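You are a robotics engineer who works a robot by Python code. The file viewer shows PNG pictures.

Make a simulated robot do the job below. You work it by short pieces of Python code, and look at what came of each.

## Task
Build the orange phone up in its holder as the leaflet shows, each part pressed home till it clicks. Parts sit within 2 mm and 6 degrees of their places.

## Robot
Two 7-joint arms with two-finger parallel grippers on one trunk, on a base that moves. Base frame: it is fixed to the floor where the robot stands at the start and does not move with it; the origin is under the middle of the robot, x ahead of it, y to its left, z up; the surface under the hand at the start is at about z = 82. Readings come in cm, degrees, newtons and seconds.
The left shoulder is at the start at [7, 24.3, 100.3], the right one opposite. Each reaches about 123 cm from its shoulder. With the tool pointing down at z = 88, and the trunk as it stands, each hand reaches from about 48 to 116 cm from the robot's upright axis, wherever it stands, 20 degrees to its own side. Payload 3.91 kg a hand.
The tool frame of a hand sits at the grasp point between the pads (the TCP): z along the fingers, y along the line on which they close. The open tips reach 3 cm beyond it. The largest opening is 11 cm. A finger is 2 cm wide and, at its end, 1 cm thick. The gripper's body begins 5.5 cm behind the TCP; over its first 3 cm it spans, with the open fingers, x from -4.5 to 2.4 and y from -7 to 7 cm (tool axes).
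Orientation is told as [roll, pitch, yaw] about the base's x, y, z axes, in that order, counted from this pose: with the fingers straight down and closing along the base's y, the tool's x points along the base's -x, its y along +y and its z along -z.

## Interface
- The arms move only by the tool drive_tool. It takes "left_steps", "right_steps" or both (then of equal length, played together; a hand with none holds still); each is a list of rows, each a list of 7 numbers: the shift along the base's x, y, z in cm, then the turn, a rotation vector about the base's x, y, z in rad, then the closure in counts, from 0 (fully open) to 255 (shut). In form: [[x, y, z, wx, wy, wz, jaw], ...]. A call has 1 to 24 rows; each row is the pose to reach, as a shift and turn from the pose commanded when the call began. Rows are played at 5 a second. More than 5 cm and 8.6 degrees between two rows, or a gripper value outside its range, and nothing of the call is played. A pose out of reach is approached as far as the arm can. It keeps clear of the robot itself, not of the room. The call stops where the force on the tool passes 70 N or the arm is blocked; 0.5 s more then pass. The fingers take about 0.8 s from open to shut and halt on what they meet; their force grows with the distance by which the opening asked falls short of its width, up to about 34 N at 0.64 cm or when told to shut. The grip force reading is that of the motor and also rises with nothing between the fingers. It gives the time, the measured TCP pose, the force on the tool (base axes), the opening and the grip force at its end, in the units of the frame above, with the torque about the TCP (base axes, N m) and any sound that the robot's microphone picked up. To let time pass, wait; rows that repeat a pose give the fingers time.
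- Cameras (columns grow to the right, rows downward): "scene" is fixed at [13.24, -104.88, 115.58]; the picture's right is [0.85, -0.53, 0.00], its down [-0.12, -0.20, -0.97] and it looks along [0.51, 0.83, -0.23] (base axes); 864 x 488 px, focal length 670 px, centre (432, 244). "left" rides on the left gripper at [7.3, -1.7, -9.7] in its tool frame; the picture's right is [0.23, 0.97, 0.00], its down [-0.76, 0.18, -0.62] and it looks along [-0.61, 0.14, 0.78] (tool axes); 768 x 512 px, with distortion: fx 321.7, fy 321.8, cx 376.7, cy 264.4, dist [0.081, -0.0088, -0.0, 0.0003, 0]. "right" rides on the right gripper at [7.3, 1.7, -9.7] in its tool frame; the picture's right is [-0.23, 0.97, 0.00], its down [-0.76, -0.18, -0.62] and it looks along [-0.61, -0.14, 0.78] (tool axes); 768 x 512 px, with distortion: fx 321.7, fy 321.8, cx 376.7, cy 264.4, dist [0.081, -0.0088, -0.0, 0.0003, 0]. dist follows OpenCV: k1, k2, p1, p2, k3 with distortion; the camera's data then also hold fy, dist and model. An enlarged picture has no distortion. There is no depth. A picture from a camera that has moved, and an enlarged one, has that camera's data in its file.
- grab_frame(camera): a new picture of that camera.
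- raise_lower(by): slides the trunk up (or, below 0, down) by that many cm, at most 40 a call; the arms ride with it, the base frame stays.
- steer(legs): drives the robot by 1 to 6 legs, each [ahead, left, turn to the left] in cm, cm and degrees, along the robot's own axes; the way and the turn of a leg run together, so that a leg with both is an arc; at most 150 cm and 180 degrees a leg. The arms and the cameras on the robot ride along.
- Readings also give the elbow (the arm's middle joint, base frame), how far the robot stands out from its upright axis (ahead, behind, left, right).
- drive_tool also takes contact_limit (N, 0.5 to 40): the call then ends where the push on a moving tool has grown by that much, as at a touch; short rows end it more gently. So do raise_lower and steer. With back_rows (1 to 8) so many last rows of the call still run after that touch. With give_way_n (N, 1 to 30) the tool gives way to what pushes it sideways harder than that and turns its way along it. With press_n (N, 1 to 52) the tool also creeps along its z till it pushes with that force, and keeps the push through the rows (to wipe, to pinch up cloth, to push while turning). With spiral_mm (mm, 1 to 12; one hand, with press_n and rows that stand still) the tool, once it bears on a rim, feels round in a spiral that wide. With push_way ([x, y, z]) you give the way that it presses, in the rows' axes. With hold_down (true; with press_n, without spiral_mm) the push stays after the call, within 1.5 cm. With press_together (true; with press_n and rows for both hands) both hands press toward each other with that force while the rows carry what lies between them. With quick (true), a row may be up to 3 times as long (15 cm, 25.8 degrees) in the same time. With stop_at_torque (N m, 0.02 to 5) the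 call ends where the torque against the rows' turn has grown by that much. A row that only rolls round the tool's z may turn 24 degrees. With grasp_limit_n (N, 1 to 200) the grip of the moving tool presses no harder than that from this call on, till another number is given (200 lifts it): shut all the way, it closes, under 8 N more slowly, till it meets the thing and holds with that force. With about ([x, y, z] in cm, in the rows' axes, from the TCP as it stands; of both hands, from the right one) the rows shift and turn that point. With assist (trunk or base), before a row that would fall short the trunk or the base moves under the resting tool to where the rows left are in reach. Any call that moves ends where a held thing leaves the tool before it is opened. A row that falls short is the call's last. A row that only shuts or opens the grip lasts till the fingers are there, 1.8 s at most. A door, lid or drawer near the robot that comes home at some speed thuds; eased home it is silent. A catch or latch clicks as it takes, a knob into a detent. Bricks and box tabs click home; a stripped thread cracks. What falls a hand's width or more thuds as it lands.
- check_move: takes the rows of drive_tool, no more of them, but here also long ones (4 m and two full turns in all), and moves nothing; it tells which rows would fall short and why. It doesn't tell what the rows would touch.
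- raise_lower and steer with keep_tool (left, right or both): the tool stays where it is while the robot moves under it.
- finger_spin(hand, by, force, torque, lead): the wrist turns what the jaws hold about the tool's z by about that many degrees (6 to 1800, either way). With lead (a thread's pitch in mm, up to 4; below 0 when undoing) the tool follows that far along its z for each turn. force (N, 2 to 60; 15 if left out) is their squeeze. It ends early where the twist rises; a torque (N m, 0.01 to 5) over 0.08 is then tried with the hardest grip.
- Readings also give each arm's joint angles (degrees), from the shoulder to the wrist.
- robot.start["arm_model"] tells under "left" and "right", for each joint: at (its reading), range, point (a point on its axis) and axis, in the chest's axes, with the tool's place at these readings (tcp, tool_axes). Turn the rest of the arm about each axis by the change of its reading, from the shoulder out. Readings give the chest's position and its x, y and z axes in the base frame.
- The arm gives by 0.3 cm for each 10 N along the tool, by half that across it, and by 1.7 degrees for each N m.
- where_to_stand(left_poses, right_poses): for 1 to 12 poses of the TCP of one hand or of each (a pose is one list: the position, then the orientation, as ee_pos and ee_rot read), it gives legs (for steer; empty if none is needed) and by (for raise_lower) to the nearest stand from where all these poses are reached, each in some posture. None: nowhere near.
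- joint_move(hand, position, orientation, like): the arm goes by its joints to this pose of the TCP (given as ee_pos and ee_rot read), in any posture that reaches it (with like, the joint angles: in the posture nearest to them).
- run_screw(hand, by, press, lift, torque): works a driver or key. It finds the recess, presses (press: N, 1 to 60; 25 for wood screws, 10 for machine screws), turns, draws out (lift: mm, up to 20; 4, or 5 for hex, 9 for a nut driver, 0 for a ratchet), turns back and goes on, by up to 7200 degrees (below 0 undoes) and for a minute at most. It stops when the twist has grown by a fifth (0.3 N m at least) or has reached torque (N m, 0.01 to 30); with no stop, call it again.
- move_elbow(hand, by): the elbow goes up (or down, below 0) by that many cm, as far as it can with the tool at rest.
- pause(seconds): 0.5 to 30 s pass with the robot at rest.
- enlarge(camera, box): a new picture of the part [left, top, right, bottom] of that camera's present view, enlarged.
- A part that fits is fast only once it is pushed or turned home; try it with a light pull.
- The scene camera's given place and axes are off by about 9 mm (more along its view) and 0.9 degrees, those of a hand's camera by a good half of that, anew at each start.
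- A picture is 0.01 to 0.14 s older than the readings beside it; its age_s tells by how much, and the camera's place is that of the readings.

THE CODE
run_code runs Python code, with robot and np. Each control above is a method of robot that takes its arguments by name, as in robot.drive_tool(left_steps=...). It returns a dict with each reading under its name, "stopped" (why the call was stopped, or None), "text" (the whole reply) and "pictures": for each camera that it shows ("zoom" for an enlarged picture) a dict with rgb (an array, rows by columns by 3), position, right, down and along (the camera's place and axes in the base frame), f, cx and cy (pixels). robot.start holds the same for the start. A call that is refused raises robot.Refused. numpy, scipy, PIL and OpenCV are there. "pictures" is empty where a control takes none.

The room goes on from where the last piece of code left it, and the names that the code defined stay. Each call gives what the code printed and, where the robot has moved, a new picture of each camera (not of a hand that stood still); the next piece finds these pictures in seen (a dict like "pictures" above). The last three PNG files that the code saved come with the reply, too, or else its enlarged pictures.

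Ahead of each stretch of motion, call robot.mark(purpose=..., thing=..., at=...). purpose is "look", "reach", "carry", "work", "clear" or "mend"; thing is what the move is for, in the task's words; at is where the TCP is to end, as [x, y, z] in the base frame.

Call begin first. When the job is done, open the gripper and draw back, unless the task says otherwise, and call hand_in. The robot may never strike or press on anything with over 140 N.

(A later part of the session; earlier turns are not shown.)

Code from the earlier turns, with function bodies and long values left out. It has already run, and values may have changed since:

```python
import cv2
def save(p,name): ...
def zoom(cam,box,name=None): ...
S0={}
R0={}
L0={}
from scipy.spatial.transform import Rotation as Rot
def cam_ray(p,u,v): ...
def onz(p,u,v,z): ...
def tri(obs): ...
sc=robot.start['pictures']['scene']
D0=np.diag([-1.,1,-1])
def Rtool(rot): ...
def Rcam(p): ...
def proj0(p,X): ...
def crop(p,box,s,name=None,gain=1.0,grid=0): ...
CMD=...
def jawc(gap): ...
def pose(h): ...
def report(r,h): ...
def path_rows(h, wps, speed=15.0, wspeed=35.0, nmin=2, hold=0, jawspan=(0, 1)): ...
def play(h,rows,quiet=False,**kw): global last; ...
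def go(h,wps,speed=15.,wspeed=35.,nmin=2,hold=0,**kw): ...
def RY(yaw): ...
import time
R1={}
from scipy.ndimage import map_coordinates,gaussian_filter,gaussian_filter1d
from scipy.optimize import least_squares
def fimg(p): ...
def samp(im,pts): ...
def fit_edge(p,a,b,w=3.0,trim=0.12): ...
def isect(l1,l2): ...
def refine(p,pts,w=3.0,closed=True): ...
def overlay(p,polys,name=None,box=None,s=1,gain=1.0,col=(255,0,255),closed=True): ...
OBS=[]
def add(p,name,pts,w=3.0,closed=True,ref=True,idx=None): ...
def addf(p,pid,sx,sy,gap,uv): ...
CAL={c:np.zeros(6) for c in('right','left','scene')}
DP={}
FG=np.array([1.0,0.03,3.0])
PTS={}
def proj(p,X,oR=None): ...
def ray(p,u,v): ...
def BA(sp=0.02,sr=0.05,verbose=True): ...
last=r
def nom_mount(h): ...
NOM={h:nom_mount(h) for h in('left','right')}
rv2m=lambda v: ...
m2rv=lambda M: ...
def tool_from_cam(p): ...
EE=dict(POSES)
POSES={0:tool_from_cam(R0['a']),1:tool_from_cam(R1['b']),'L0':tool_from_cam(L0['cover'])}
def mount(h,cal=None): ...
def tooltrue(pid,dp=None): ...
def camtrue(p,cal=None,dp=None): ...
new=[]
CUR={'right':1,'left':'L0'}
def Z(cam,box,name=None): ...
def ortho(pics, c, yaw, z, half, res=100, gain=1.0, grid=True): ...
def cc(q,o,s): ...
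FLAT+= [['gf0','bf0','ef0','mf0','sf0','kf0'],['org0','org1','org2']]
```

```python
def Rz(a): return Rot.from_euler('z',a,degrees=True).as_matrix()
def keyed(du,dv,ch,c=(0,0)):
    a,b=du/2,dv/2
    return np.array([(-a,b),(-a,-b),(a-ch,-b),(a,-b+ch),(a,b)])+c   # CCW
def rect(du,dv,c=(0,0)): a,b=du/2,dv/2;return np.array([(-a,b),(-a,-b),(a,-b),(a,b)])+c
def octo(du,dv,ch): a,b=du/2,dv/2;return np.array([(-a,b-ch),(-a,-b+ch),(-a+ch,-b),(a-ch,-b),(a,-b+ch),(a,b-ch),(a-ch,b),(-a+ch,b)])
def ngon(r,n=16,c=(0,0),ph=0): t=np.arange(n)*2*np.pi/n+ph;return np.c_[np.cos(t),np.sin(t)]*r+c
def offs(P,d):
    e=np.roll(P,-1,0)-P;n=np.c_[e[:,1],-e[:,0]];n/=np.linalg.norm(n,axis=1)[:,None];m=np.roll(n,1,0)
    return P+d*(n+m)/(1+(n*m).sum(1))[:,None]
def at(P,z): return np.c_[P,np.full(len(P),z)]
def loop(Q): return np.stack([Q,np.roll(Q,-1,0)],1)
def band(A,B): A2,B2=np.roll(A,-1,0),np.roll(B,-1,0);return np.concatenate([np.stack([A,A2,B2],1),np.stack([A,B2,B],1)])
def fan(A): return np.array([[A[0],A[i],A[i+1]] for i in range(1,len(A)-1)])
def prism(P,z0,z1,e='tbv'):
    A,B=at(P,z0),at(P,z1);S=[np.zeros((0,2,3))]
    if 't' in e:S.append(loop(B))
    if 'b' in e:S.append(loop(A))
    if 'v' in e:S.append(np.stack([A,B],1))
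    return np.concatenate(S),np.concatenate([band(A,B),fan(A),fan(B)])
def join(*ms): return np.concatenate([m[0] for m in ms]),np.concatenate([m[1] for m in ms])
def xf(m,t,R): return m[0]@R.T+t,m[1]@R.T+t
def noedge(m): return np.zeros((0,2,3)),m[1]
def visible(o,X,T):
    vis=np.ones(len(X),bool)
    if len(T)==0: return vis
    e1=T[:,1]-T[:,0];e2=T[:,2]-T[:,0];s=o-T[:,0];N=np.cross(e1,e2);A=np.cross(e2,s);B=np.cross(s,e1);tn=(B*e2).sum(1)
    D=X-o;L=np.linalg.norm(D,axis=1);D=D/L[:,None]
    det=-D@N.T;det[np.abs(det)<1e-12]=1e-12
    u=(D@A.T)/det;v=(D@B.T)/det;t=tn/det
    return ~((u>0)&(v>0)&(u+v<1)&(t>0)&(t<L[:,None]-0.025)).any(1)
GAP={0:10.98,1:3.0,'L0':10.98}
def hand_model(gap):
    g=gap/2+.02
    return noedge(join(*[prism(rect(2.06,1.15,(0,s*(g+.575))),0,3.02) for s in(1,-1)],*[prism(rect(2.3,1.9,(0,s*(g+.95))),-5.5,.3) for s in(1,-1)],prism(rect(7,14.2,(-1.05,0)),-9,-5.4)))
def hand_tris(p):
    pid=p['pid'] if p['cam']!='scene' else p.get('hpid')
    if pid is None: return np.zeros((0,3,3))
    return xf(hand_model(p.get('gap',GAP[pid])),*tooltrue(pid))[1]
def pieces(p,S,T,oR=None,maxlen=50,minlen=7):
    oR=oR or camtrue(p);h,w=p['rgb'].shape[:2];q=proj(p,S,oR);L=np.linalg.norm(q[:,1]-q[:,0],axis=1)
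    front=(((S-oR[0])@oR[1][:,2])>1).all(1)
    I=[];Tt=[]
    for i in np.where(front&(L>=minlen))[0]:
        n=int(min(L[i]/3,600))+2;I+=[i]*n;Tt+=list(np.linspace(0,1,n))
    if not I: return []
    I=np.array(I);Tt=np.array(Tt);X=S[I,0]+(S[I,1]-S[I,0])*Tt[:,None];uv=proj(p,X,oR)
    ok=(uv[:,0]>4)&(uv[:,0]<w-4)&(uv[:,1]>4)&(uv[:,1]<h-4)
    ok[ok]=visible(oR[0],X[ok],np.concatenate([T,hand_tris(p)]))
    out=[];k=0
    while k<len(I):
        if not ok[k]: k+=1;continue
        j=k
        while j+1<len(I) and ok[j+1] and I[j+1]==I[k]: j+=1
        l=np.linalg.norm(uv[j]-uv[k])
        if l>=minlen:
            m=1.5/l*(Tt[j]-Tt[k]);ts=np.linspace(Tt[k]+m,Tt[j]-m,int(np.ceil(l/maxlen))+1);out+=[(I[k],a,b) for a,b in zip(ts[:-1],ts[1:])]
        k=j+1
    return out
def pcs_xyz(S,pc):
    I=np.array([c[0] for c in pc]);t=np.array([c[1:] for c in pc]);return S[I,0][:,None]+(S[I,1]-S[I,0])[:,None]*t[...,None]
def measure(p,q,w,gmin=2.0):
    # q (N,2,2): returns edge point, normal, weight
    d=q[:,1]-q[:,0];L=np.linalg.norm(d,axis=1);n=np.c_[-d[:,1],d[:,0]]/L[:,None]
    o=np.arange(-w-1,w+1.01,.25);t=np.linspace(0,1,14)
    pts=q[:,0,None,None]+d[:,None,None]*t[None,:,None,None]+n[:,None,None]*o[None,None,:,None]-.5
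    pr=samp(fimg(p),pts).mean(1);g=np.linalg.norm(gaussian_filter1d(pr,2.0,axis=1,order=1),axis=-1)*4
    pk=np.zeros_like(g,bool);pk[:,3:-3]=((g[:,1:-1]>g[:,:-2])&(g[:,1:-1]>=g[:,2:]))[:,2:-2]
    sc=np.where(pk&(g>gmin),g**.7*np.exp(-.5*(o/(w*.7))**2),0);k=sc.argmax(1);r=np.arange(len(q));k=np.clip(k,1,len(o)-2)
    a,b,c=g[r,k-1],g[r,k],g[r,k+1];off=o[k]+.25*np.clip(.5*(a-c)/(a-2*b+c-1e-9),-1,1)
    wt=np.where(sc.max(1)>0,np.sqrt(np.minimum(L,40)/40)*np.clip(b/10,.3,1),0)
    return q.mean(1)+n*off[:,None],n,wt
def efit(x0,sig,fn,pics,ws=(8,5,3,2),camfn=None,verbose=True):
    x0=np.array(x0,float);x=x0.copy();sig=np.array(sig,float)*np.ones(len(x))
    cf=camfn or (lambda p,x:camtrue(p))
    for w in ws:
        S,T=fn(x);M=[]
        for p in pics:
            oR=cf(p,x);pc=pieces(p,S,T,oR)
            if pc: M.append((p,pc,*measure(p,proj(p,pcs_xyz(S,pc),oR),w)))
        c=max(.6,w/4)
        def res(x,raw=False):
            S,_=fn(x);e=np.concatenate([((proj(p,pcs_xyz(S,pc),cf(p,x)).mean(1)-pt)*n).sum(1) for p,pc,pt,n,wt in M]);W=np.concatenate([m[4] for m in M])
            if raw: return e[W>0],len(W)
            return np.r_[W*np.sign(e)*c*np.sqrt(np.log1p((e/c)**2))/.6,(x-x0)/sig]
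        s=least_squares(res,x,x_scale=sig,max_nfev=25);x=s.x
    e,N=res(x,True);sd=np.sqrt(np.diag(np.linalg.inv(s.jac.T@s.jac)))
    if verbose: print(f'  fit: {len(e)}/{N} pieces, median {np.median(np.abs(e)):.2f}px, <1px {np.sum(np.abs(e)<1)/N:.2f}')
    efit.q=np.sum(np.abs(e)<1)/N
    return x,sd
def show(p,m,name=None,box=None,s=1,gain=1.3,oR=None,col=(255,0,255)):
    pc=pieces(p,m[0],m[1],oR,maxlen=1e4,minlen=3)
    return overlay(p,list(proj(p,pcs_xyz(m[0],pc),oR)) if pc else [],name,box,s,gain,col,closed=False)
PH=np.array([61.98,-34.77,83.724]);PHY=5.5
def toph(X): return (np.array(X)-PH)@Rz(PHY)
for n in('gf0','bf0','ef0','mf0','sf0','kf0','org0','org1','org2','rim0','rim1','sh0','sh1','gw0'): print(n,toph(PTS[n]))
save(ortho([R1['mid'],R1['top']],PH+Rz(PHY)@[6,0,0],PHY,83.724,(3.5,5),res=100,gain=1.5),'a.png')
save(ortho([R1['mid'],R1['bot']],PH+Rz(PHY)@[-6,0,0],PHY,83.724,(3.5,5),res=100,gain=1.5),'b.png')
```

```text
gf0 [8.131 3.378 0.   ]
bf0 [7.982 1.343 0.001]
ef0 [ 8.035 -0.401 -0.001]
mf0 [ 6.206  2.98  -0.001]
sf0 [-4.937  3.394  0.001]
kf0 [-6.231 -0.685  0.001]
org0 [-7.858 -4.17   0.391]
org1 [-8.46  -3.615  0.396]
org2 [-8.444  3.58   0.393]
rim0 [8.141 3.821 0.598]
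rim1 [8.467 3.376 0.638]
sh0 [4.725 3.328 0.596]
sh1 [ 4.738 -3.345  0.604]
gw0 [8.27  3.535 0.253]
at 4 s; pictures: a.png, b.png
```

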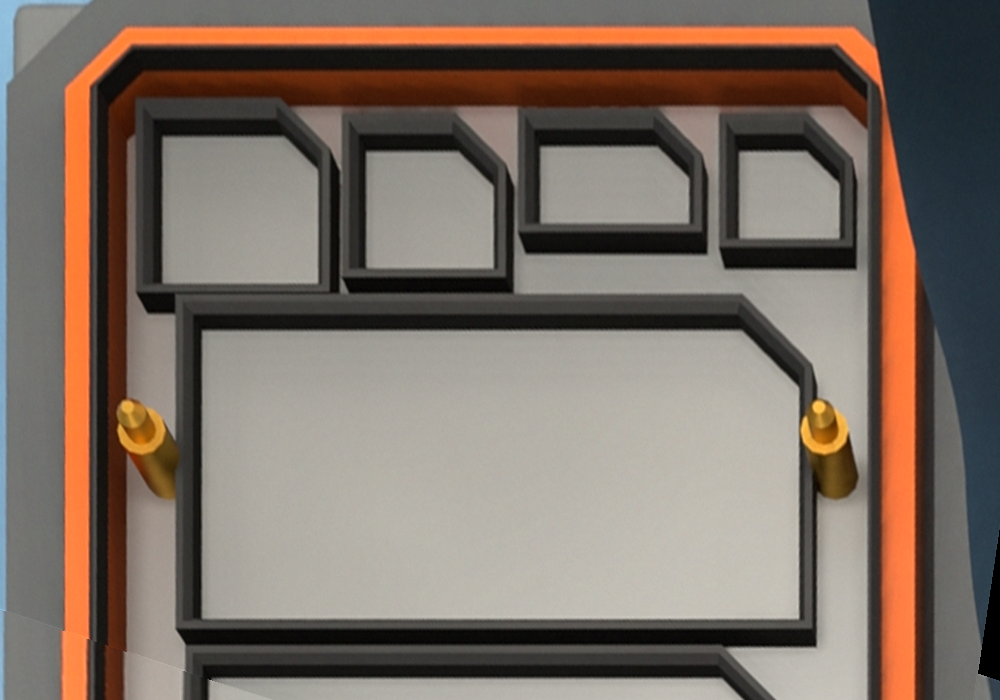

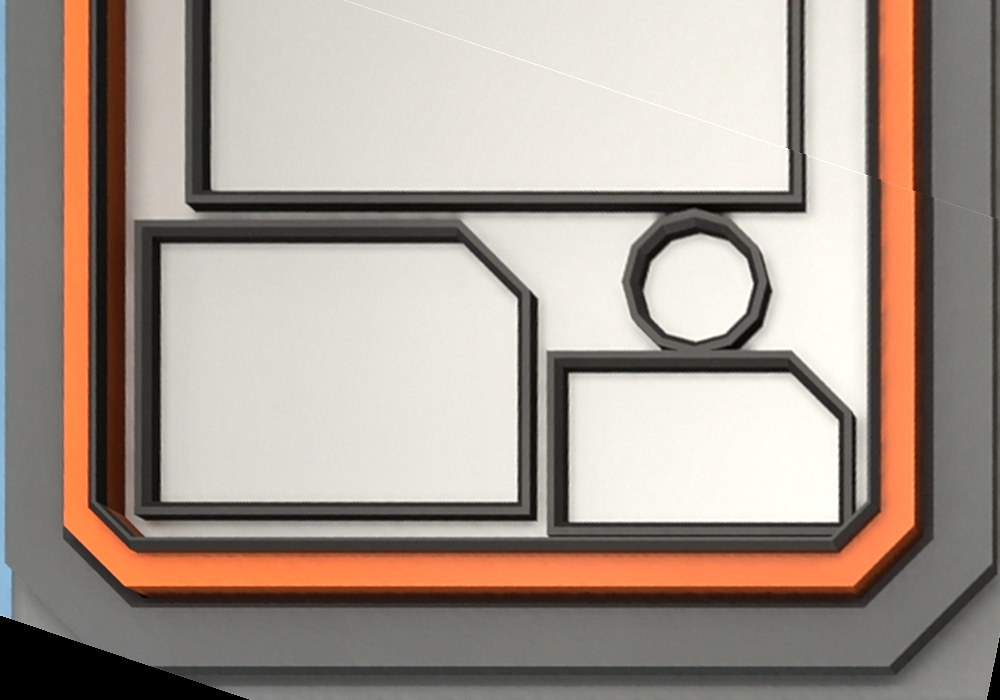

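```python
PK0=dict(gold=(8.14,3.38,6.50,1.74,.47),blue=(8.0,1.34,6.65,0,.38),ear=(8.05,-.39,7.10,-1.93,.35),F=(8,-2.38,6.955,-3.42,.35),main=(6.21,2.98,3.175,-3.02,.6),batt=(2.69,2.89,-4.485,-2.91,.7),sub=(-4.92,3.39,-7.57,-.235,.6),spk=(-6.22,-.69,-7.77,-3.42,.52))
PKN=list(PK0)
xph=np.array([v for k in PKN for v in((PK0[k][0]+PK0[k][2])/2,(PK0[k][1]+PK0[k][3])/2,PK0[k][0]-PK0[k][2],PK0[k][1]-PK0[k][3],PK0[k][4])]+[-5.40,-1.98,.58, .19,.26,.14, .2,0,17.3,8.37,.6,.395, .32,.43,.605,.4, 4.73,3.335,.2,.6, 0,0])
def phone_model(x,skip=()):
    h1,h2,tw=x[43:46];u0,v0,L,W,ch,zo=x[46:52];i1,i2,zr,ch2=x[52:56];pu,pv,pr,pz=x[56:60];dyaw,dz=x[60:62]
    ms=[]
    polys={k:keyed(*x[5*i+2:5*i+5],x[5*i:5*i+2]) for i,k in enumerate(PKN)};polys['mot']=ngon(x[42],12,x[40:42])
    for k,P in polys.items():
        O=offs(P,tw);A,B,C,D=at(P,0),at(P,h1),at(O,h2),at(O,0)
        m=(np.concatenate([loop(A),loop(B),loop(C),loop(D)]),np.concatenate([band(A,B),band(B,C),band(C,D)]))
        ms.append(noedge(m) if k in skip else m)
    O=octo(L,W,ch)+(u0,v0);R1_=octo(L-2*i1,W-2*i1,ch2)+(u0,v0);R2=offs(R1_,i1-i2)
    Q=[at(O,-.5),at(O,zo),at(R1_,zo),at(R1_,zr),at(R2,zr),at(R2,zo),at(R2,0)]
    ms.append((np.concatenate([loop(q) for q in Q[1:]]),np.concatenate([band(a,b) for a,b in zip(Q[:-1],Q[1:])])))
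    for s in(1,-1):
        ms.append(prism(ngon(pr,8,(pu,v0+s*pv)),0,pz,'t'));ms.append(noedge(prism(ngon(.13,6,(pu,v0+s*pv)),pz,pz+.33)))
    return xf(join(*ms),PH+[0,0,dz],Rz(PHY+dyaw))
S0['h1']['hpid']=None
t=time.time()
xph,sd=efit(xph,.03,phone_model,[R1['top'],R1['mid'],R1['bot'],S0['h1'],S0['h2']],ws=(3,2,1.5))
print(time.time()-t)
for i,k in enumerate(PKN): print(k,xph[5*i:5*i+5])
print(xph[40:]);print(sd.max())
m=phone_model(xph)
show(R1['top'],m,'a.png',box=(60,80,700,480),s=2,gain=1.6);show(S0['h1'],m,'b.png',box=(100,50,864,360),s=1.7,gain=1.8);show(R1['bot'],m,'c.png')
```

```text
fit: 1333/1337 pieces, median 0.25px, <1px 0.85
27.156420946121216
gold [7.322 2.567 1.63  1.636 0.498]
blue [7.319 0.677 1.338 1.339 0.407]
ear [ 7.57  -1.164  0.941  1.536  0.36 ]
F [ 7.468 -2.903  1.044  1.039  0.35 ]
main [ 4.688 -0.018  3.025  6.015  0.607]
batt [-0.878 -0.002  7.207  5.817  0.697]
sub [-6.251  1.576  2.637  3.628  0.616]
spk [-6.996 -2.058  1.539  2.734  0.522]
[-5.401 -2.     0.573  0.194  0.274  0.142  0.206 -0.018 17.311  8.366  0.598  0.397  0.331  0.424  0.64   0.406  4.719  3.338  0.213  0.593 -0.039
 -0.002]
0.029999999999583967
at 4 s; pictures: a.png, b.png, c.png
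```

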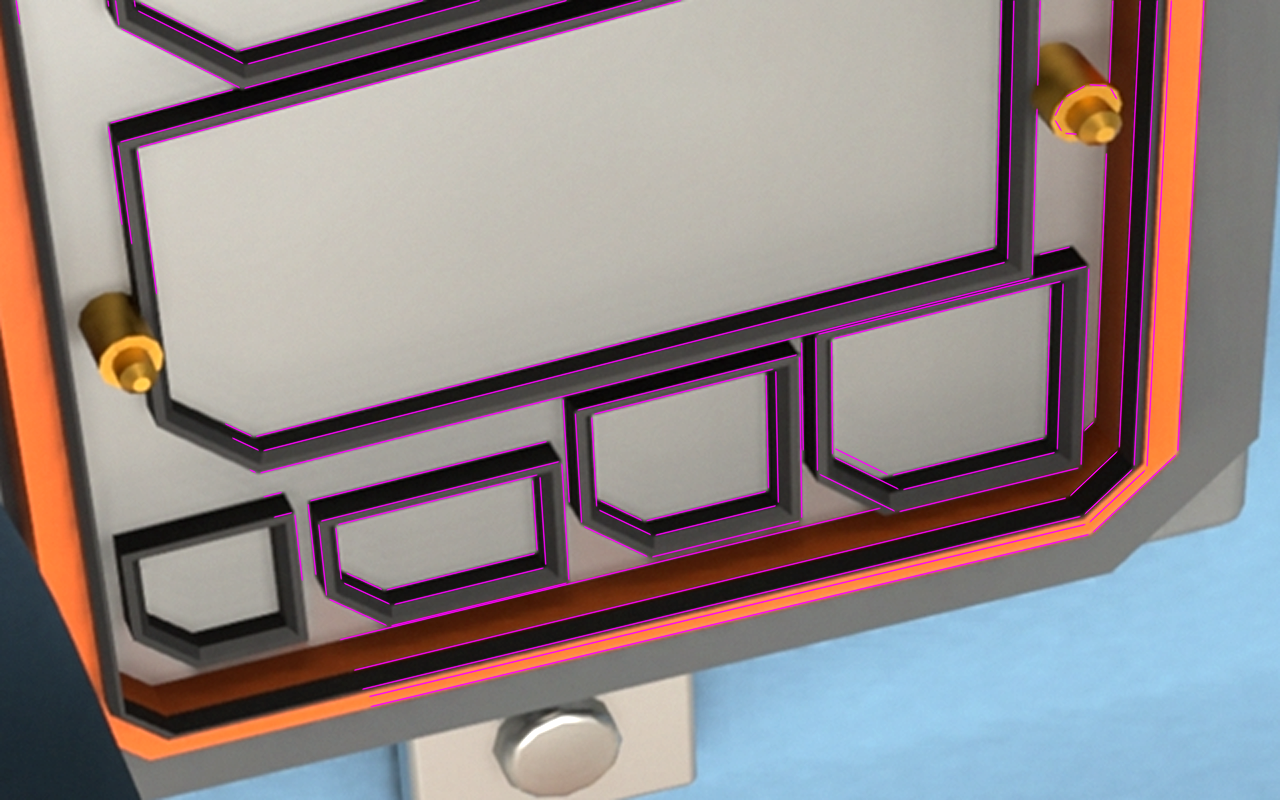

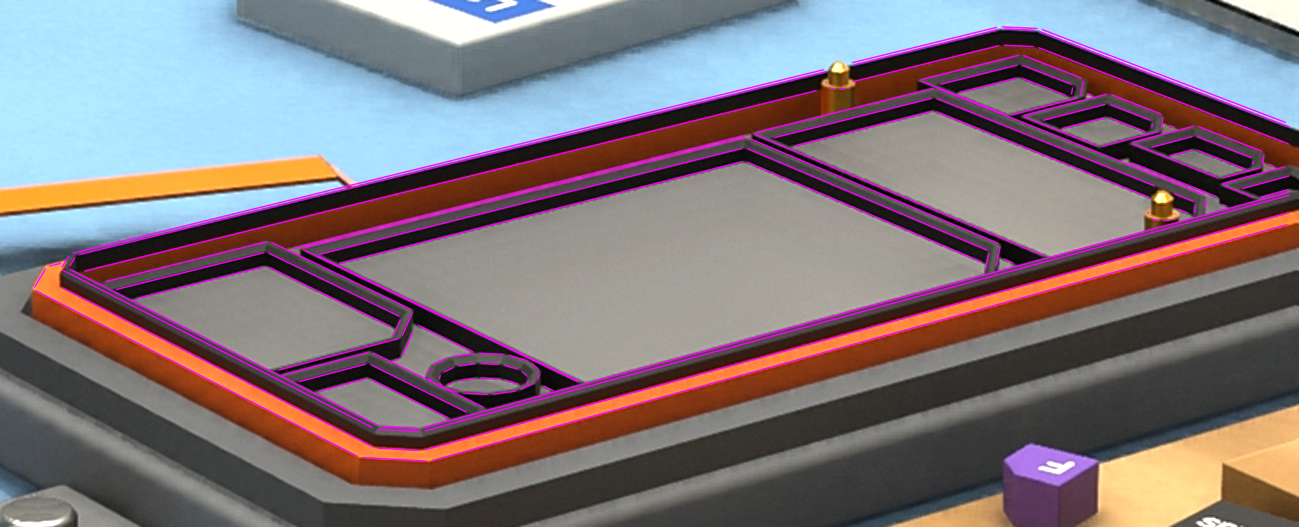

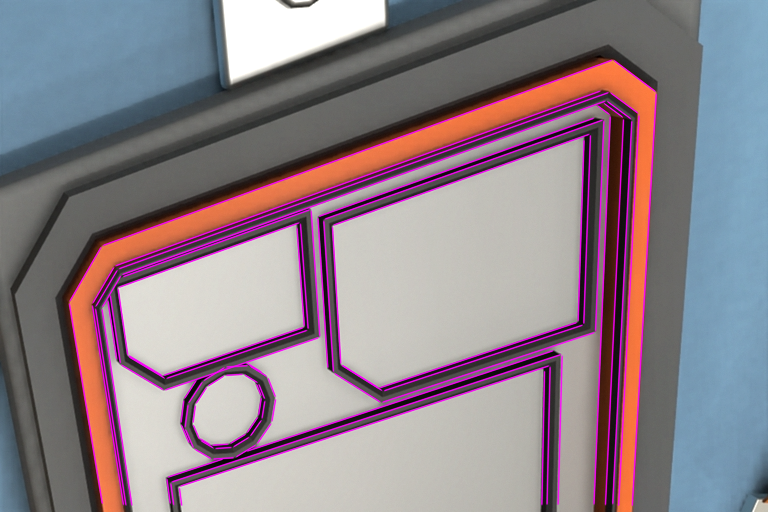

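```python
xph[4]=.42
TC=np.array([63,-49,82.6])
def totr(X): return (np.array(X)-TC)@Rz(5.5)
print(totr(onz(R0['a'],11,118,82.6)),totr(onz(R0['b'],567,472,82.6)),[totr(onz(S0['t1'],u,v,z)) for u,v,z in[(499,275,83.4),(541,262,83.4),(593,354,82.6)]])
def box(u0,u1,v0,v1,z0,z1,e='tbv'): return prism(rect(u1-u0,v1-v0,((u0+u1)/2,(v0+v1)/2)),z0,z1,e)
a=totr(onz(R0['a'],11,118,82.6));b=totr(onz(R0['b'],567,472,82.6));c=totr(onz(S0['t1'],593,354,82.6))
xtr=np.array([a[0],b[0],a[1],b[1], 7.52,8.5,-2.18,2.78, 1.36,2.74,1.32,5.66, -4.22,-3.62,.02,.6, 1.48,2.62,c[1],-2.98, .8,0,0])
def tray_model(x):
    ms=[box(*x[:4],-.6,0,'t')]+[box(*x[4*i:4*i+4],0,x[20]) for i in range(1,5)]
    return xf(join(*ms),TC+[0,0,x[21]],Rz(5.5+x[22]))
# parts: x,y,yaw,du,dv,ch,h,(lens r, lens h)
def otw(px,py): return (TC+Rz(5.5)@[12-py/50,8-px/50,0])[:2]
PART=dict(gold=[*otw(325,381),92,1.6,1.6,.4,.85,.57,.22],blue=[*otw(438,630),-128,1.3,1.3,.4,.85,.42,.22],ear=[53.2,-44.6,182.5,.9,1.5,.35,.6],F=[*otw(52,612),122,1,1,.33,.75],spk=[62.77,-45.7,19,1.5,2.7,.5,.8],mot=[56.03,-43.59,0,1.04,1.04,0,.48])
PART={k:np.array(v,float) for k,v in PART.items()}
def part_local(k,x=None):
    x=PART[k] if x is None else x
    if k=='mot': return prism(ngon(x[3]/2,16),0,x[6],'tb')
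    m=prism(keyed(*x[3:6]),0,x[6])
    if k in('gold','blue'): m=join(m,prism(ngon(x[7],14),x[6],x[6]+x[8],'tb'))
    return m
def ztray(): return TC[2]+xtr[21]
def part_on_tray(k,x=None):
    x=PART[k] if x is None else x
    return xf(part_local(k,x),np.array([x[0],x[1],ztray()]),Rz(x[2]))
pics=[R0['a'],R0['b'],R1['b'],R1['f'],R1['g'],S0['t1'],S0['t2']]
occ=noedge(join(*[part_on_tray(k) for k in PART]))
xtr,sd=efit(xtr,.05,lambda x:join(tray_model(x),occ),pics,ws=(4,2));print(xtr)
for k in PART:
    occ=noedge(join(tray_model(xtr),*[part_on_tray(j) for j in PART if j!=k]))
    sig=[.1,.1,4,.02,.02,.05,.08,.05,.05][:len(PART[k])]
    PART[k],sd=efit(PART[k],sig,lambda x:join(part_on_tray(k,x),occ),pics,ws=(6,4,2));print(k,PART[k])
m=join(tray_model(xtr),*[part_on_tray(j) for j in PART])
show(R0['b'],m,'a.png',s=1.5);show(S0['t1'],m,'b.png',s=1.5);show(S0['t2'],m,'c.png',box=(100,0,600,250),s=2)
```

```text
[-11.561  -7.813   0.   ] [10.906  8.028  0.   ] [array([ 1.508, -2.92 ,  0.8  ]), array([ 2.625, -2.977,  0.8  ]), array([ 1.604, -5.274,  0.   ])]
  fit: 317/322 pieces, median 0.23px, <1px 0.91
[-11.567  10.932  -7.853   8.025   7.523   8.501  -2.16    2.801   1.357   2.738   1.321   5.686  -4.211  -3.617   0.029   0.599   1.483   2.609
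  -5.326  -2.961   0.79    0.008  -0.076]
  fit: 145/145 pieces, median 0.31px, <1px 0.88
gold [ 67.214 -47.069  92.532   1.585   1.583   0.403   0.886   0.581   0.259]
  fit: 114/116 pieces, median 0.28px, <1px 0.87
blue [  62.403  -49.873 -132.3      1.278    1.287    0.402    0.892    0.438    0.263]
  fit: 29/29 pieces, median 0.13px, <1px 0.97
ear [ 53.18  -44.599 182.795   0.889   1.484   0.346   0.608]
  fit: 42/44 pieces, median 0.29px, <1px 0.80
F [ 62.047 -41.945 116.359   0.991   0.984   0.312   0.692]
  fit: 91/91 pieces, median 0.27px, <1px 0.92
spk [ 62.795 -45.68   19.023   1.48    2.679   0.508   0.787]
  fit: 63/63 pieces, median 0.22px, <1px 0.86
mot [ 56.056 -43.581  -0.      1.051   1.04    0.      0.47 ]
at 4 s; pictures: a.png, b.png, c.png
```

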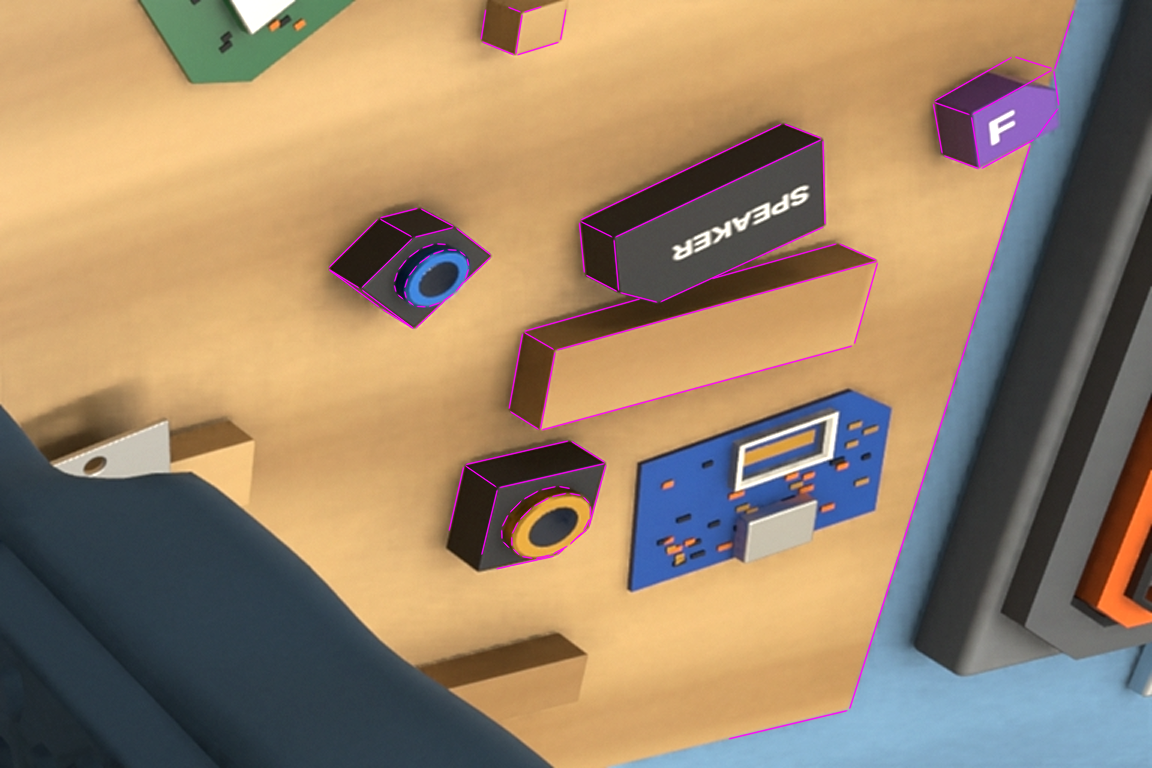

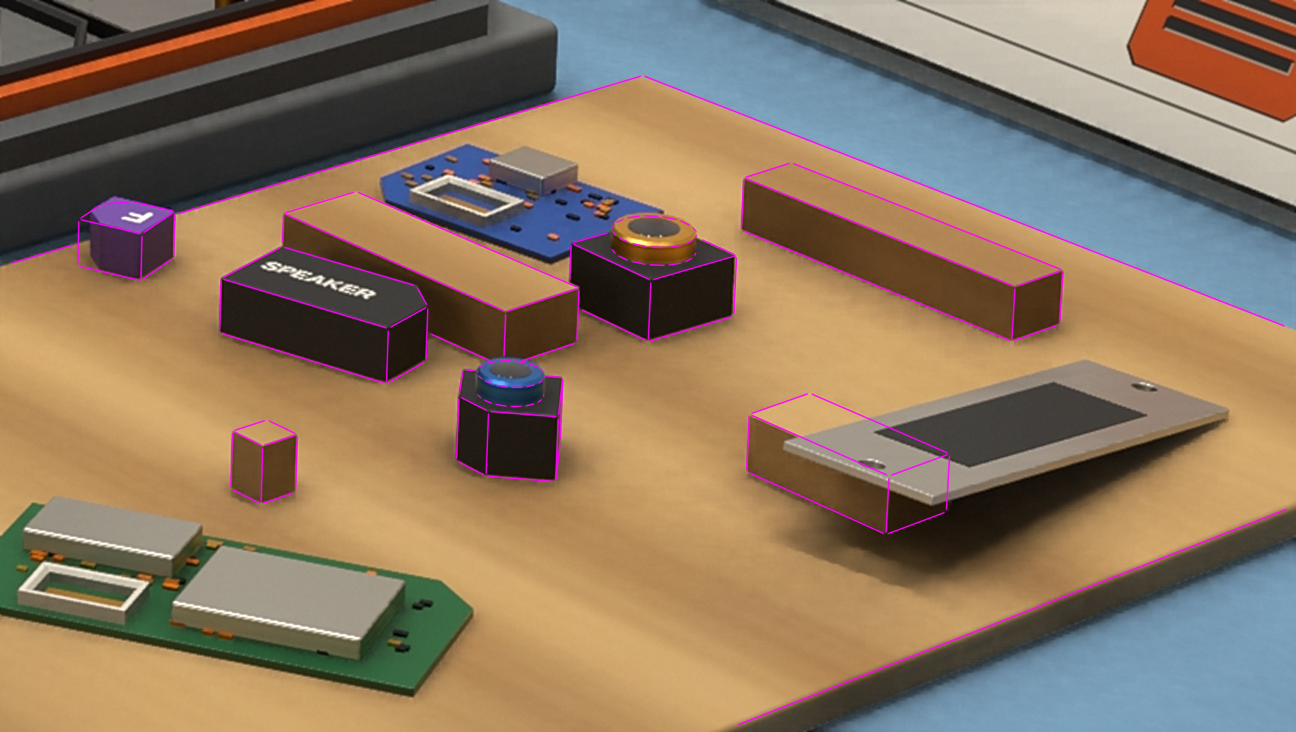

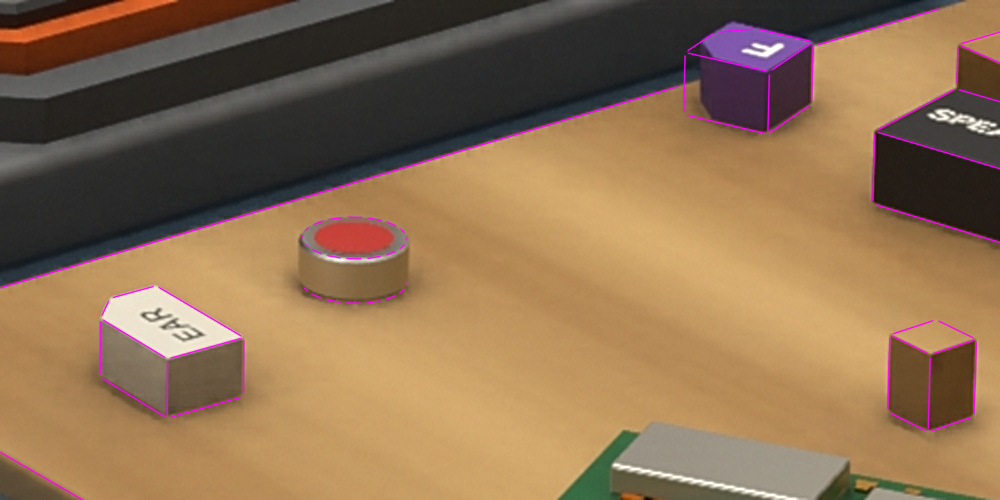

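```python
k='F';PART[k][2]+=90
occ=noedge(join(tray_model(xtr),*[part_on_tray(j) for j in PART if j!=k]))
PART[k],sd=efit(PART[k],[.1,.1,4,.02,.02,.05,.08],lambda x:join(part_on_tray(k,x),occ),pics,ws=(4,2));print(k,PART[k])
OFF={}
def setoff(h,pid):
    c,R=tooltrue(pid);OFF[h]=(CMD[h]['p']-c,CMD[h]['R']@R.T);print('  off',OFF[h][0],np.degrees(m2rv(OFF[h][1])))
setoff('right',1);setoff('left','L0')
def W2C(h,wps): return [(np.array(w[0])+OFF[h][0],None if w[1] is None else OFF[h][1]@w[1],None if w[2] is None else jawc(w[2])) for w in wps]
def goW(h,wps,**kw): return go(h,W2C(h,wps),**kw)
LOG={1:dict(cmd=CMD['right']['p'].copy(),cmdR=CMD['right']['R'].copy())};NP=[1]
def eul(R): return Rot.from_matrix(R@D0).as_euler('xyz',degrees=True)
def newpose(h):
    p=robot.grab_frame(camera=h)['pictures'][h];p['cam']=h;NP[0]+=1;pid=NP[0]
    POSES[pid]=tool_from_cam(p);EE[pid]=pose(h);GAP[pid]=last[h+'_finger_gap'];CUR[h]=pid;LOG[pid]=dict(h=h,cmd=CMD[h]['p'].copy(),cmdR=CMD[h]['R'].copy(),q=last[h+'_joint angles'],pics=[]);ACT[0]=h
    return pid
ACT=['right']
def rawproj(cam,X):
    p=dict(cam=cam,pid=None if cam=='scene' else CUR[cam])
    if cam=='scene':
        p.update({k:v for k,v in sc.items() if k!='rgb'});return proj(p,X)
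    o,R=camtrue(p);c=(np.array(X,float)-o)@R;x=c[...,:2]/c[...,2:];r2=(x**2).sum(-1,keepdims=True)
    return x*(1+.081*r2-.0088*r2**2)*321.7+[376.7,264.4]
def ZA(cam,X,mag=6,name=None):
    W,H=(864,488) if cam=='scene' else (768,512);w,h=W/mag,H/mag;u,v=rawproj(cam,X)
    l=np.clip(u-w/2,0,W-w);t=np.clip(v-h/2,0,H-h)
    p=Z(cam,[l,t,l+w,t+h],name)
    if cam=='scene': p['hpid']=CUR[ACT[0]]
    LOG[CUR[ACT[0]]].setdefault('pics',[]).append(p)
    return p
g=PART['gold']
robot.mark(purpose='reach',thing='gold-ring camera',at=[g[0],g[1],86.25])
r=goW('right',[([g[0]-1,g[1]+.2,90.5],RY(2.5),2.6),([g[0],g[1],87.9],RY(2.5),2.6)],speed=14,hold=1)
pid=newpose('right')
A=[ZA('right',[g[0],g[1],83.2],6,'a.png'),ZA('right',[65,-47,83],2,'b.png'),ZA('scene',[g[0],g[1],84],6,'c.png')]
print(POSES[pid][0],eul(POSES[pid][1]))
```

```text
fit: 50/50 pieces, median 0.27px, <1px 0.98
F [ 62.049 -41.945 204.152   0.981   0.976   0.334   0.69 ]
  off [ 0.121  0.164 -0.277] [0.04  0.194 0.026]
  off [-0.099  0.135 -0.092] [ 0.038 -0.077  0.008]
{'time_s': 5.8, 'stopped': None, 'ee_pos': [67.19, -47.03, 87.72], 'ee_rot': [0.2, 0.0, 2.6], 'wrist_force': [-0.3, -0.2, 0.4], 'ft_torque': [-0.02, 0.04, -0.01], 'finger_gap': 2.69, 'finger_force': 0.0}
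    right joints allow a turn about the tool's z of : [160.0, -200.0]
[ 67.289 -47.03   87.718] [-0.057  0.031  2.697]
at 6 s; pictures: scene, right, a.png, b.png, c.png
```

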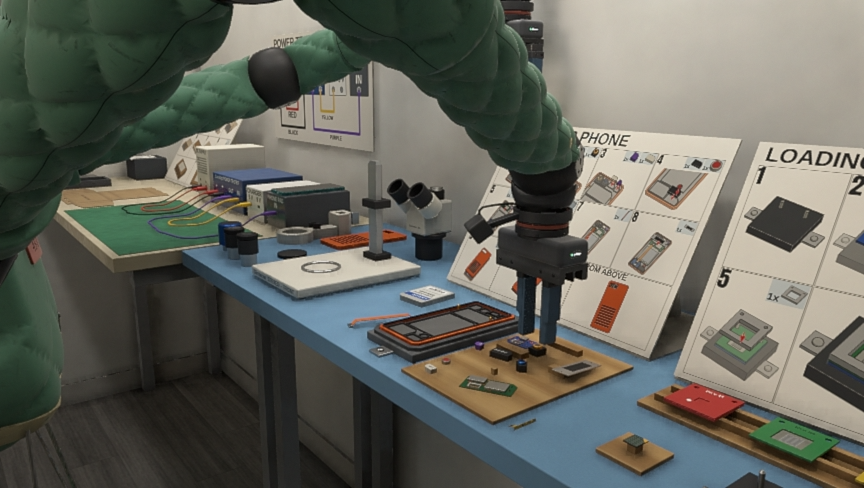

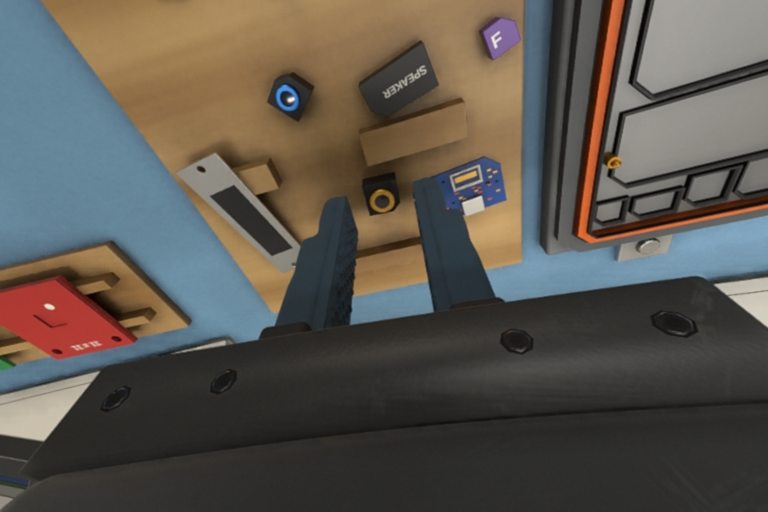

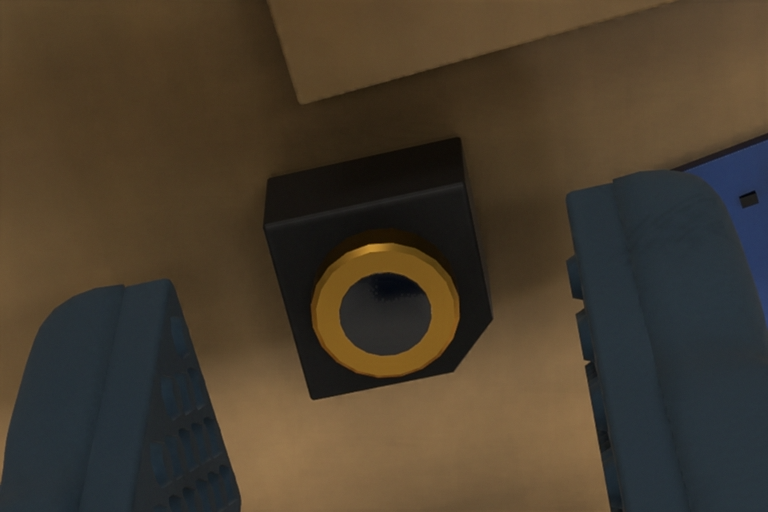

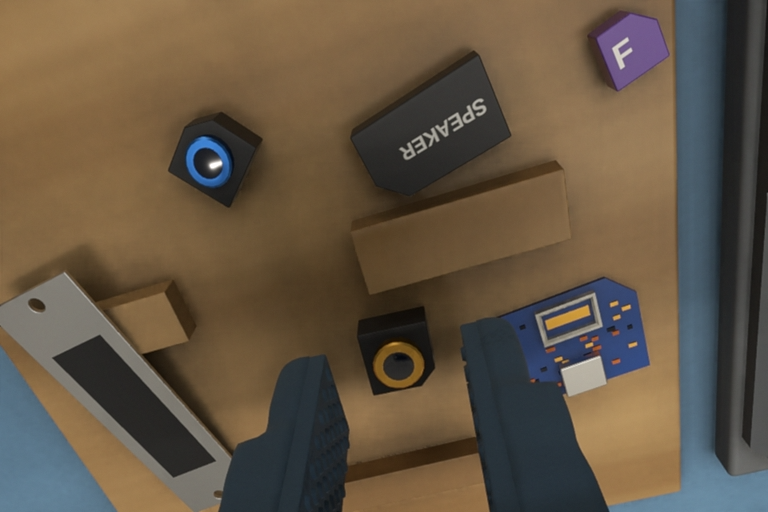

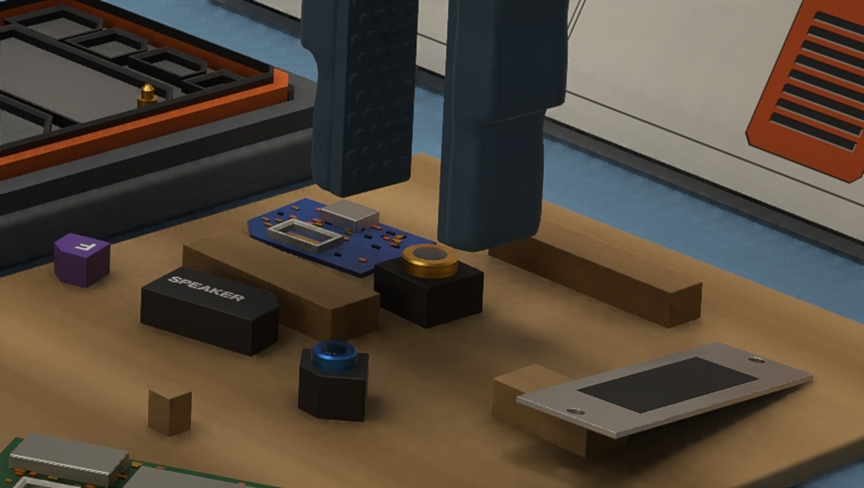

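```python
def conv_test(hi,lo):
    v,u=np.mgrid[0:512,0:768]+.5
    x=((u-hi['cx'])/hi['f']*lo['f']+lo['cx']-.5).astype(np.float32);y=((v-hi['cy'])/hi['f']*lo['f']+lo['cy']-.5).astype(np.float32)
    w=cv2.remap(lo['rgb'],x,y,cv2.INTER_CUBIC).astype(np.float32).mean(2);h=gaussian_filter(hi['rgb'].astype(np.float32).mean(2),1.5)
    M=np.eye(2,3,dtype=np.float32);cc_,M=cv2.findTransformECC(h,w,M,cv2.MOTION_AFFINE,(3,100,1e-6));print(cc_,M,M@[384,256,1]-[384,256],hi['f']/lo['f'])
conv_test(A[0],A[1])
ONTRAY=set(PART);PLACED={}
def static_model(extra=(),skip=()):
    return join(phone_model(xph,skip=tuple(PLACED)+tuple(skip)),tray_model(xtr),*[part_on_tray(k) for k in ONTRAY if k not in skip],*[m for k,m in PLACED.items() if k not in skip],*extra)
def locate(pid,pics,m=None,ws=(10,6,3,1.5),sp=.15,sr=.2):
    m=m or static_model()
    x,sd=efit(DP.get(pid,np.zeros(6)),[np.radians(sr)]*3+[sp]*3,lambda x:m,pics,ws=ws,camfn=lambda p,x:camtrue(p,None,x))
    DP[pid]=x;c,R=tooltrue(pid)
    print('  tool',c,eul(R),'| -cam',x[3:],'| -ee',c-EE[pid][0],np.degrees(m2rv(R@EE[pid][1].T)))
    return c,R
A+=[Z('right',[520,90,768,256]),Z('right',[340,5,540,170]),Z('right',[165,60,345,280]),Z('right',[425,145,553,230]),Z('right',[165,140,345,280])]
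c,R=locate(pid,[A[0],A[3],A[4],A[5]])
m=static_model();show(A[3],m,'a.png',s=1.5);show(A[1],m,'b.png',s=1.5)
def pads(gap): return join(*[prism(rect(2*FG[0],.33,(0,s*(gap/2+FG[1]+.165))),-2,FG[2],'tv') for s in(1,-1)])
fm=xf(pads(GAP[pid]),c,R)
save(np.hstack([overlay(A[2],list(proj(A[2],fm[0])),box=(280,100,600,356),s=2,gain=2,closed=False),overlay(A[0],list(proj(A[0],fm[0])),gain=2,closed=False)]),'c.png')
```

```text
0.9965351518636834 [[ 1.001  0.     0.083]
 [-0.     0.998  1.02 ]] [0.349 0.413] 2.932909283658943
  fit: 361/548 pieces, median 0.72px, <1px 0.38
  tool [ 67.256 -46.968  87.763] [-0.075 -0.079  2.681] | -cam [-0.033  0.062  0.045] | -ee [0.066 0.062 0.043] [-0.271 -0.092  0.081]
at 6 s; pictures: a.png, b.png, c.png
```

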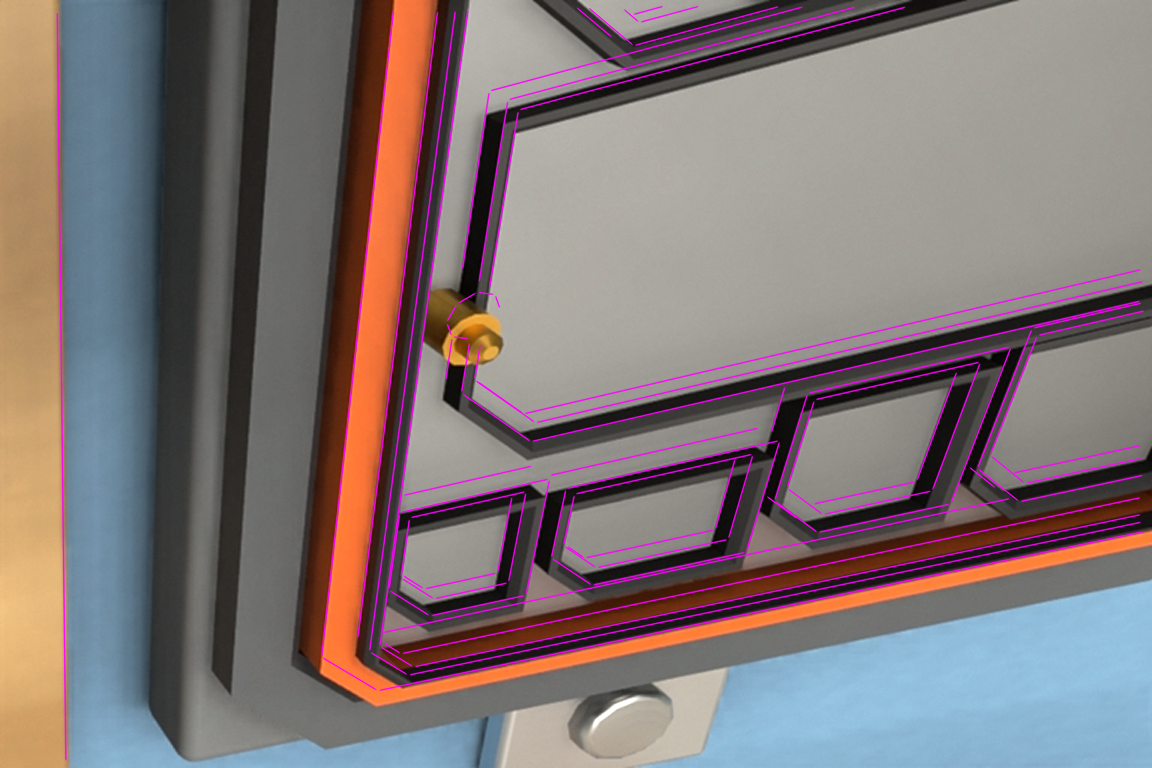

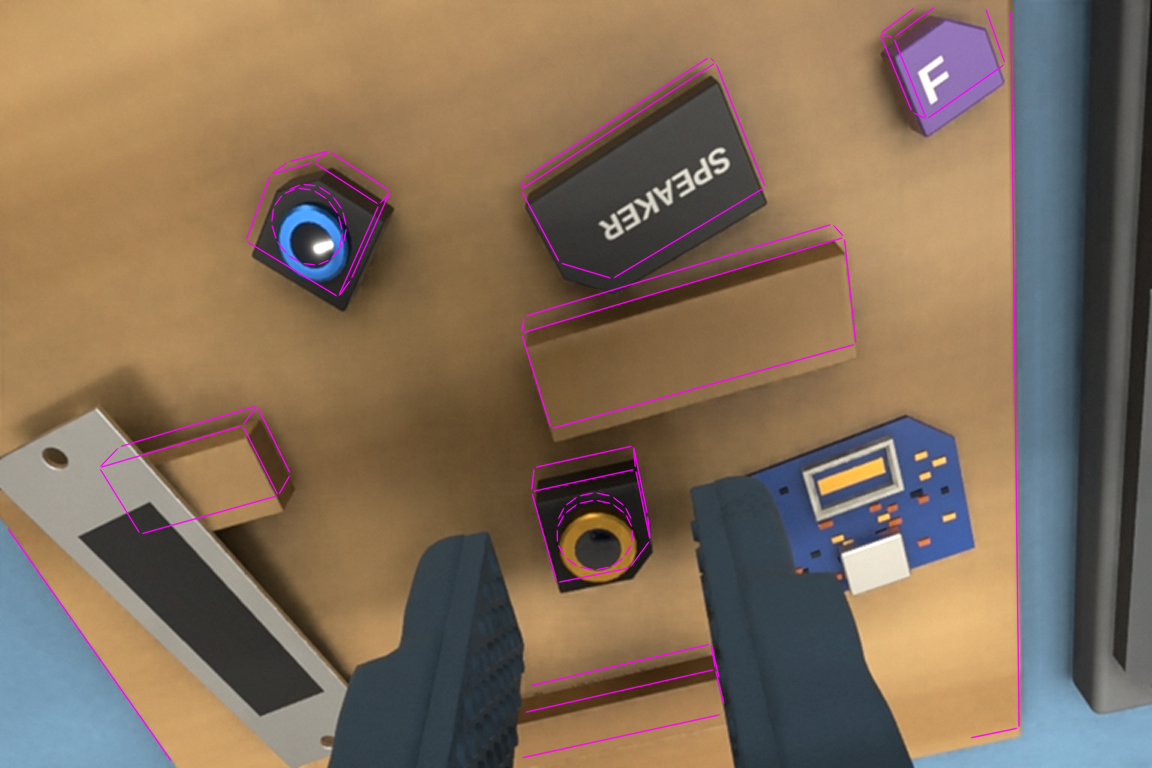

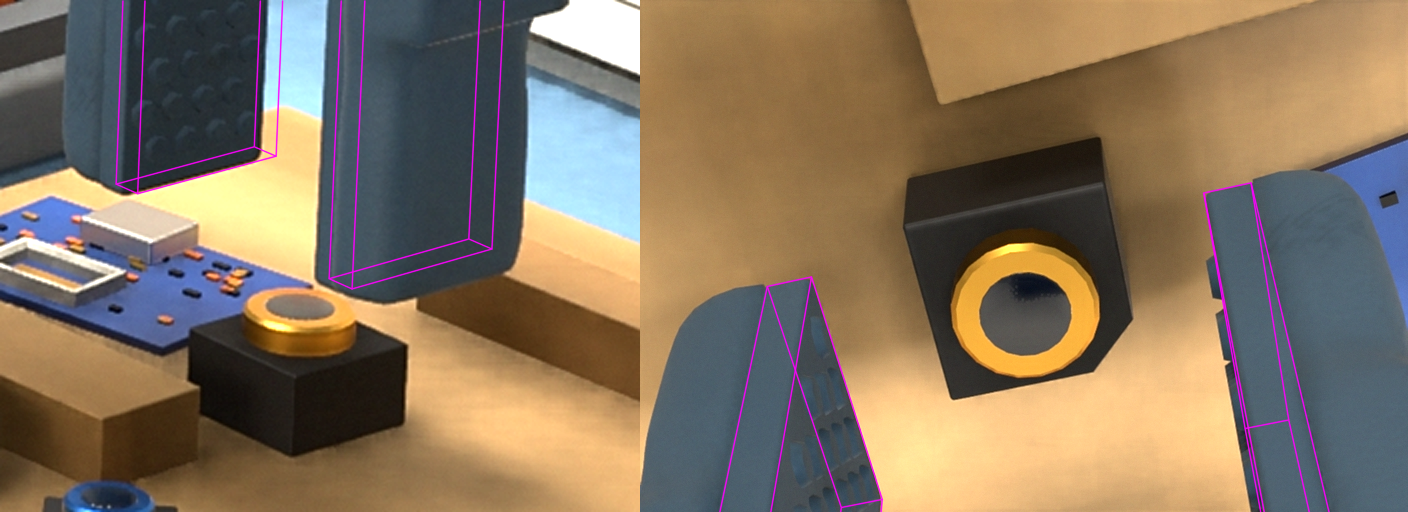

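```python
def orient_maps(p,sig):
    key=('_om',round(sig,1))
    if key not in p:
        im=np.sqrt(fimg(p))*16;gx=cv2.Sobel(im,cv2.CV_32F,1,0,ksize=3)/8;gy=cv2.Sobel(im,cv2.CV_32F,0,1,ksize=3)/8
        gx=cv2.GaussianBlur(gx,(0,0),1);gy=cv2.GaussianBlur(gy,(0,0),1)
        a=(gx*gx-gy*gy).sum(2);b=(2*gx*gy).sum(2);m=np.sqrt(a*a+b*b)+1e-6;w=np.clip((np.sqrt(m)-1)/8,0,1)/m
        p[key]=np.dstack([cv2.GaussianBlur(a*w,(0,0),sig),cv2.GaussianBlur(b*w,(0,0),sig)])
    return p[key]
def coarse(pics,m,rng=(.5,.5,.4),step=.05,sigcm=.025):
    # best shift of the MODEL
    G=np.stack(np.meshgrid(*[np.arange(-r,r+1e-6,step) if r>0 else [0.] for r in rng],indexing='ij'),-1).reshape(-1,3);sc_=np.zeros(len(G))
    for p in pics:
        oR=camtrue(p);pc=pieces(p,m[0],m[1],oR,maxlen=40)
        if not pc: continue
        X=pcs_xyz(m[0],pc);q=proj(p,X,oR);d=q[:,1]-q[:,0];L=np.linalg.norm(d,axis=1);th=np.arctan2(d[:,0],-d[:,1]);X=X.mean(1)
        om=orient_maps(p,max(1,np.round(sigcm*p['f']/np.linalg.norm(X.mean(0)-oR[0]))));h,w=om.shape[:2]
        uv=proj(p,X[None]+G[:,None],oR).astype(int);v=om[np.clip(uv[...,1],0,h-1),np.clip(uv[...,0],0,w-1)]
        sc_+=((v[...,0]*np.cos(2*th)+v[...,1]*np.sin(2*th))*L).sum(1)
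    return G[sc_.argmax()],sc_.max()
def locate(pid,pics,m=None,ws=(6,3,2,1.5),sp=.15,sr=.2,co=True):
    m=m or static_model();x=DP.get(pid,np.zeros(6)).copy()
    if co: x[3:]-=coarse(pics,m)[0]
    x,sd=efit(x,[np.radians(sr)]*3+[sp]*3,lambda x:m,pics,ws=ws,camfn=lambda p,x:camtrue(p,None,x))
    DP[pid]=x;c,R=tooltrue(pid)
    print('  tool',c,eul(R),'| -cam',x[3:],np.degrees(x[:3]),'| -ee',c-EE[pid][0],np.degrees(m2rv(R@EE[pid][1].T)))
    return c,R
c,R=locate(pid,[A[0],A[3],A[4],A[5]])
m=static_model();show(A[3],m,'a.png',s=1.5);show(A[4],m,'b.png',s=1.5)
fm=xf(pads(GAP[pid]),c,R)
save(np.hstack([overlay(A[2],list(proj(A[2],fm[0])),box=(280,100,600,356),s=2,gain=2,closed=False),show(A[0],m,gain=2)]),'c.png')
print(CMD['right']['p'])
```

```text
fit: 544/557 pieces, median 0.32px, <1px 0.79
  tool [ 67.068 -46.987  87.745] [0.014 0.048 2.643] | -cam [-0.221  0.043  0.027] [ 0.07   0.021 -0.054] | -ee [-0.122  0.043  0.025] [-0.188  0.04   0.043]
[ 67.335 -46.905  87.623]
at 6 s; pictures: a.png, b.png, c.png
```

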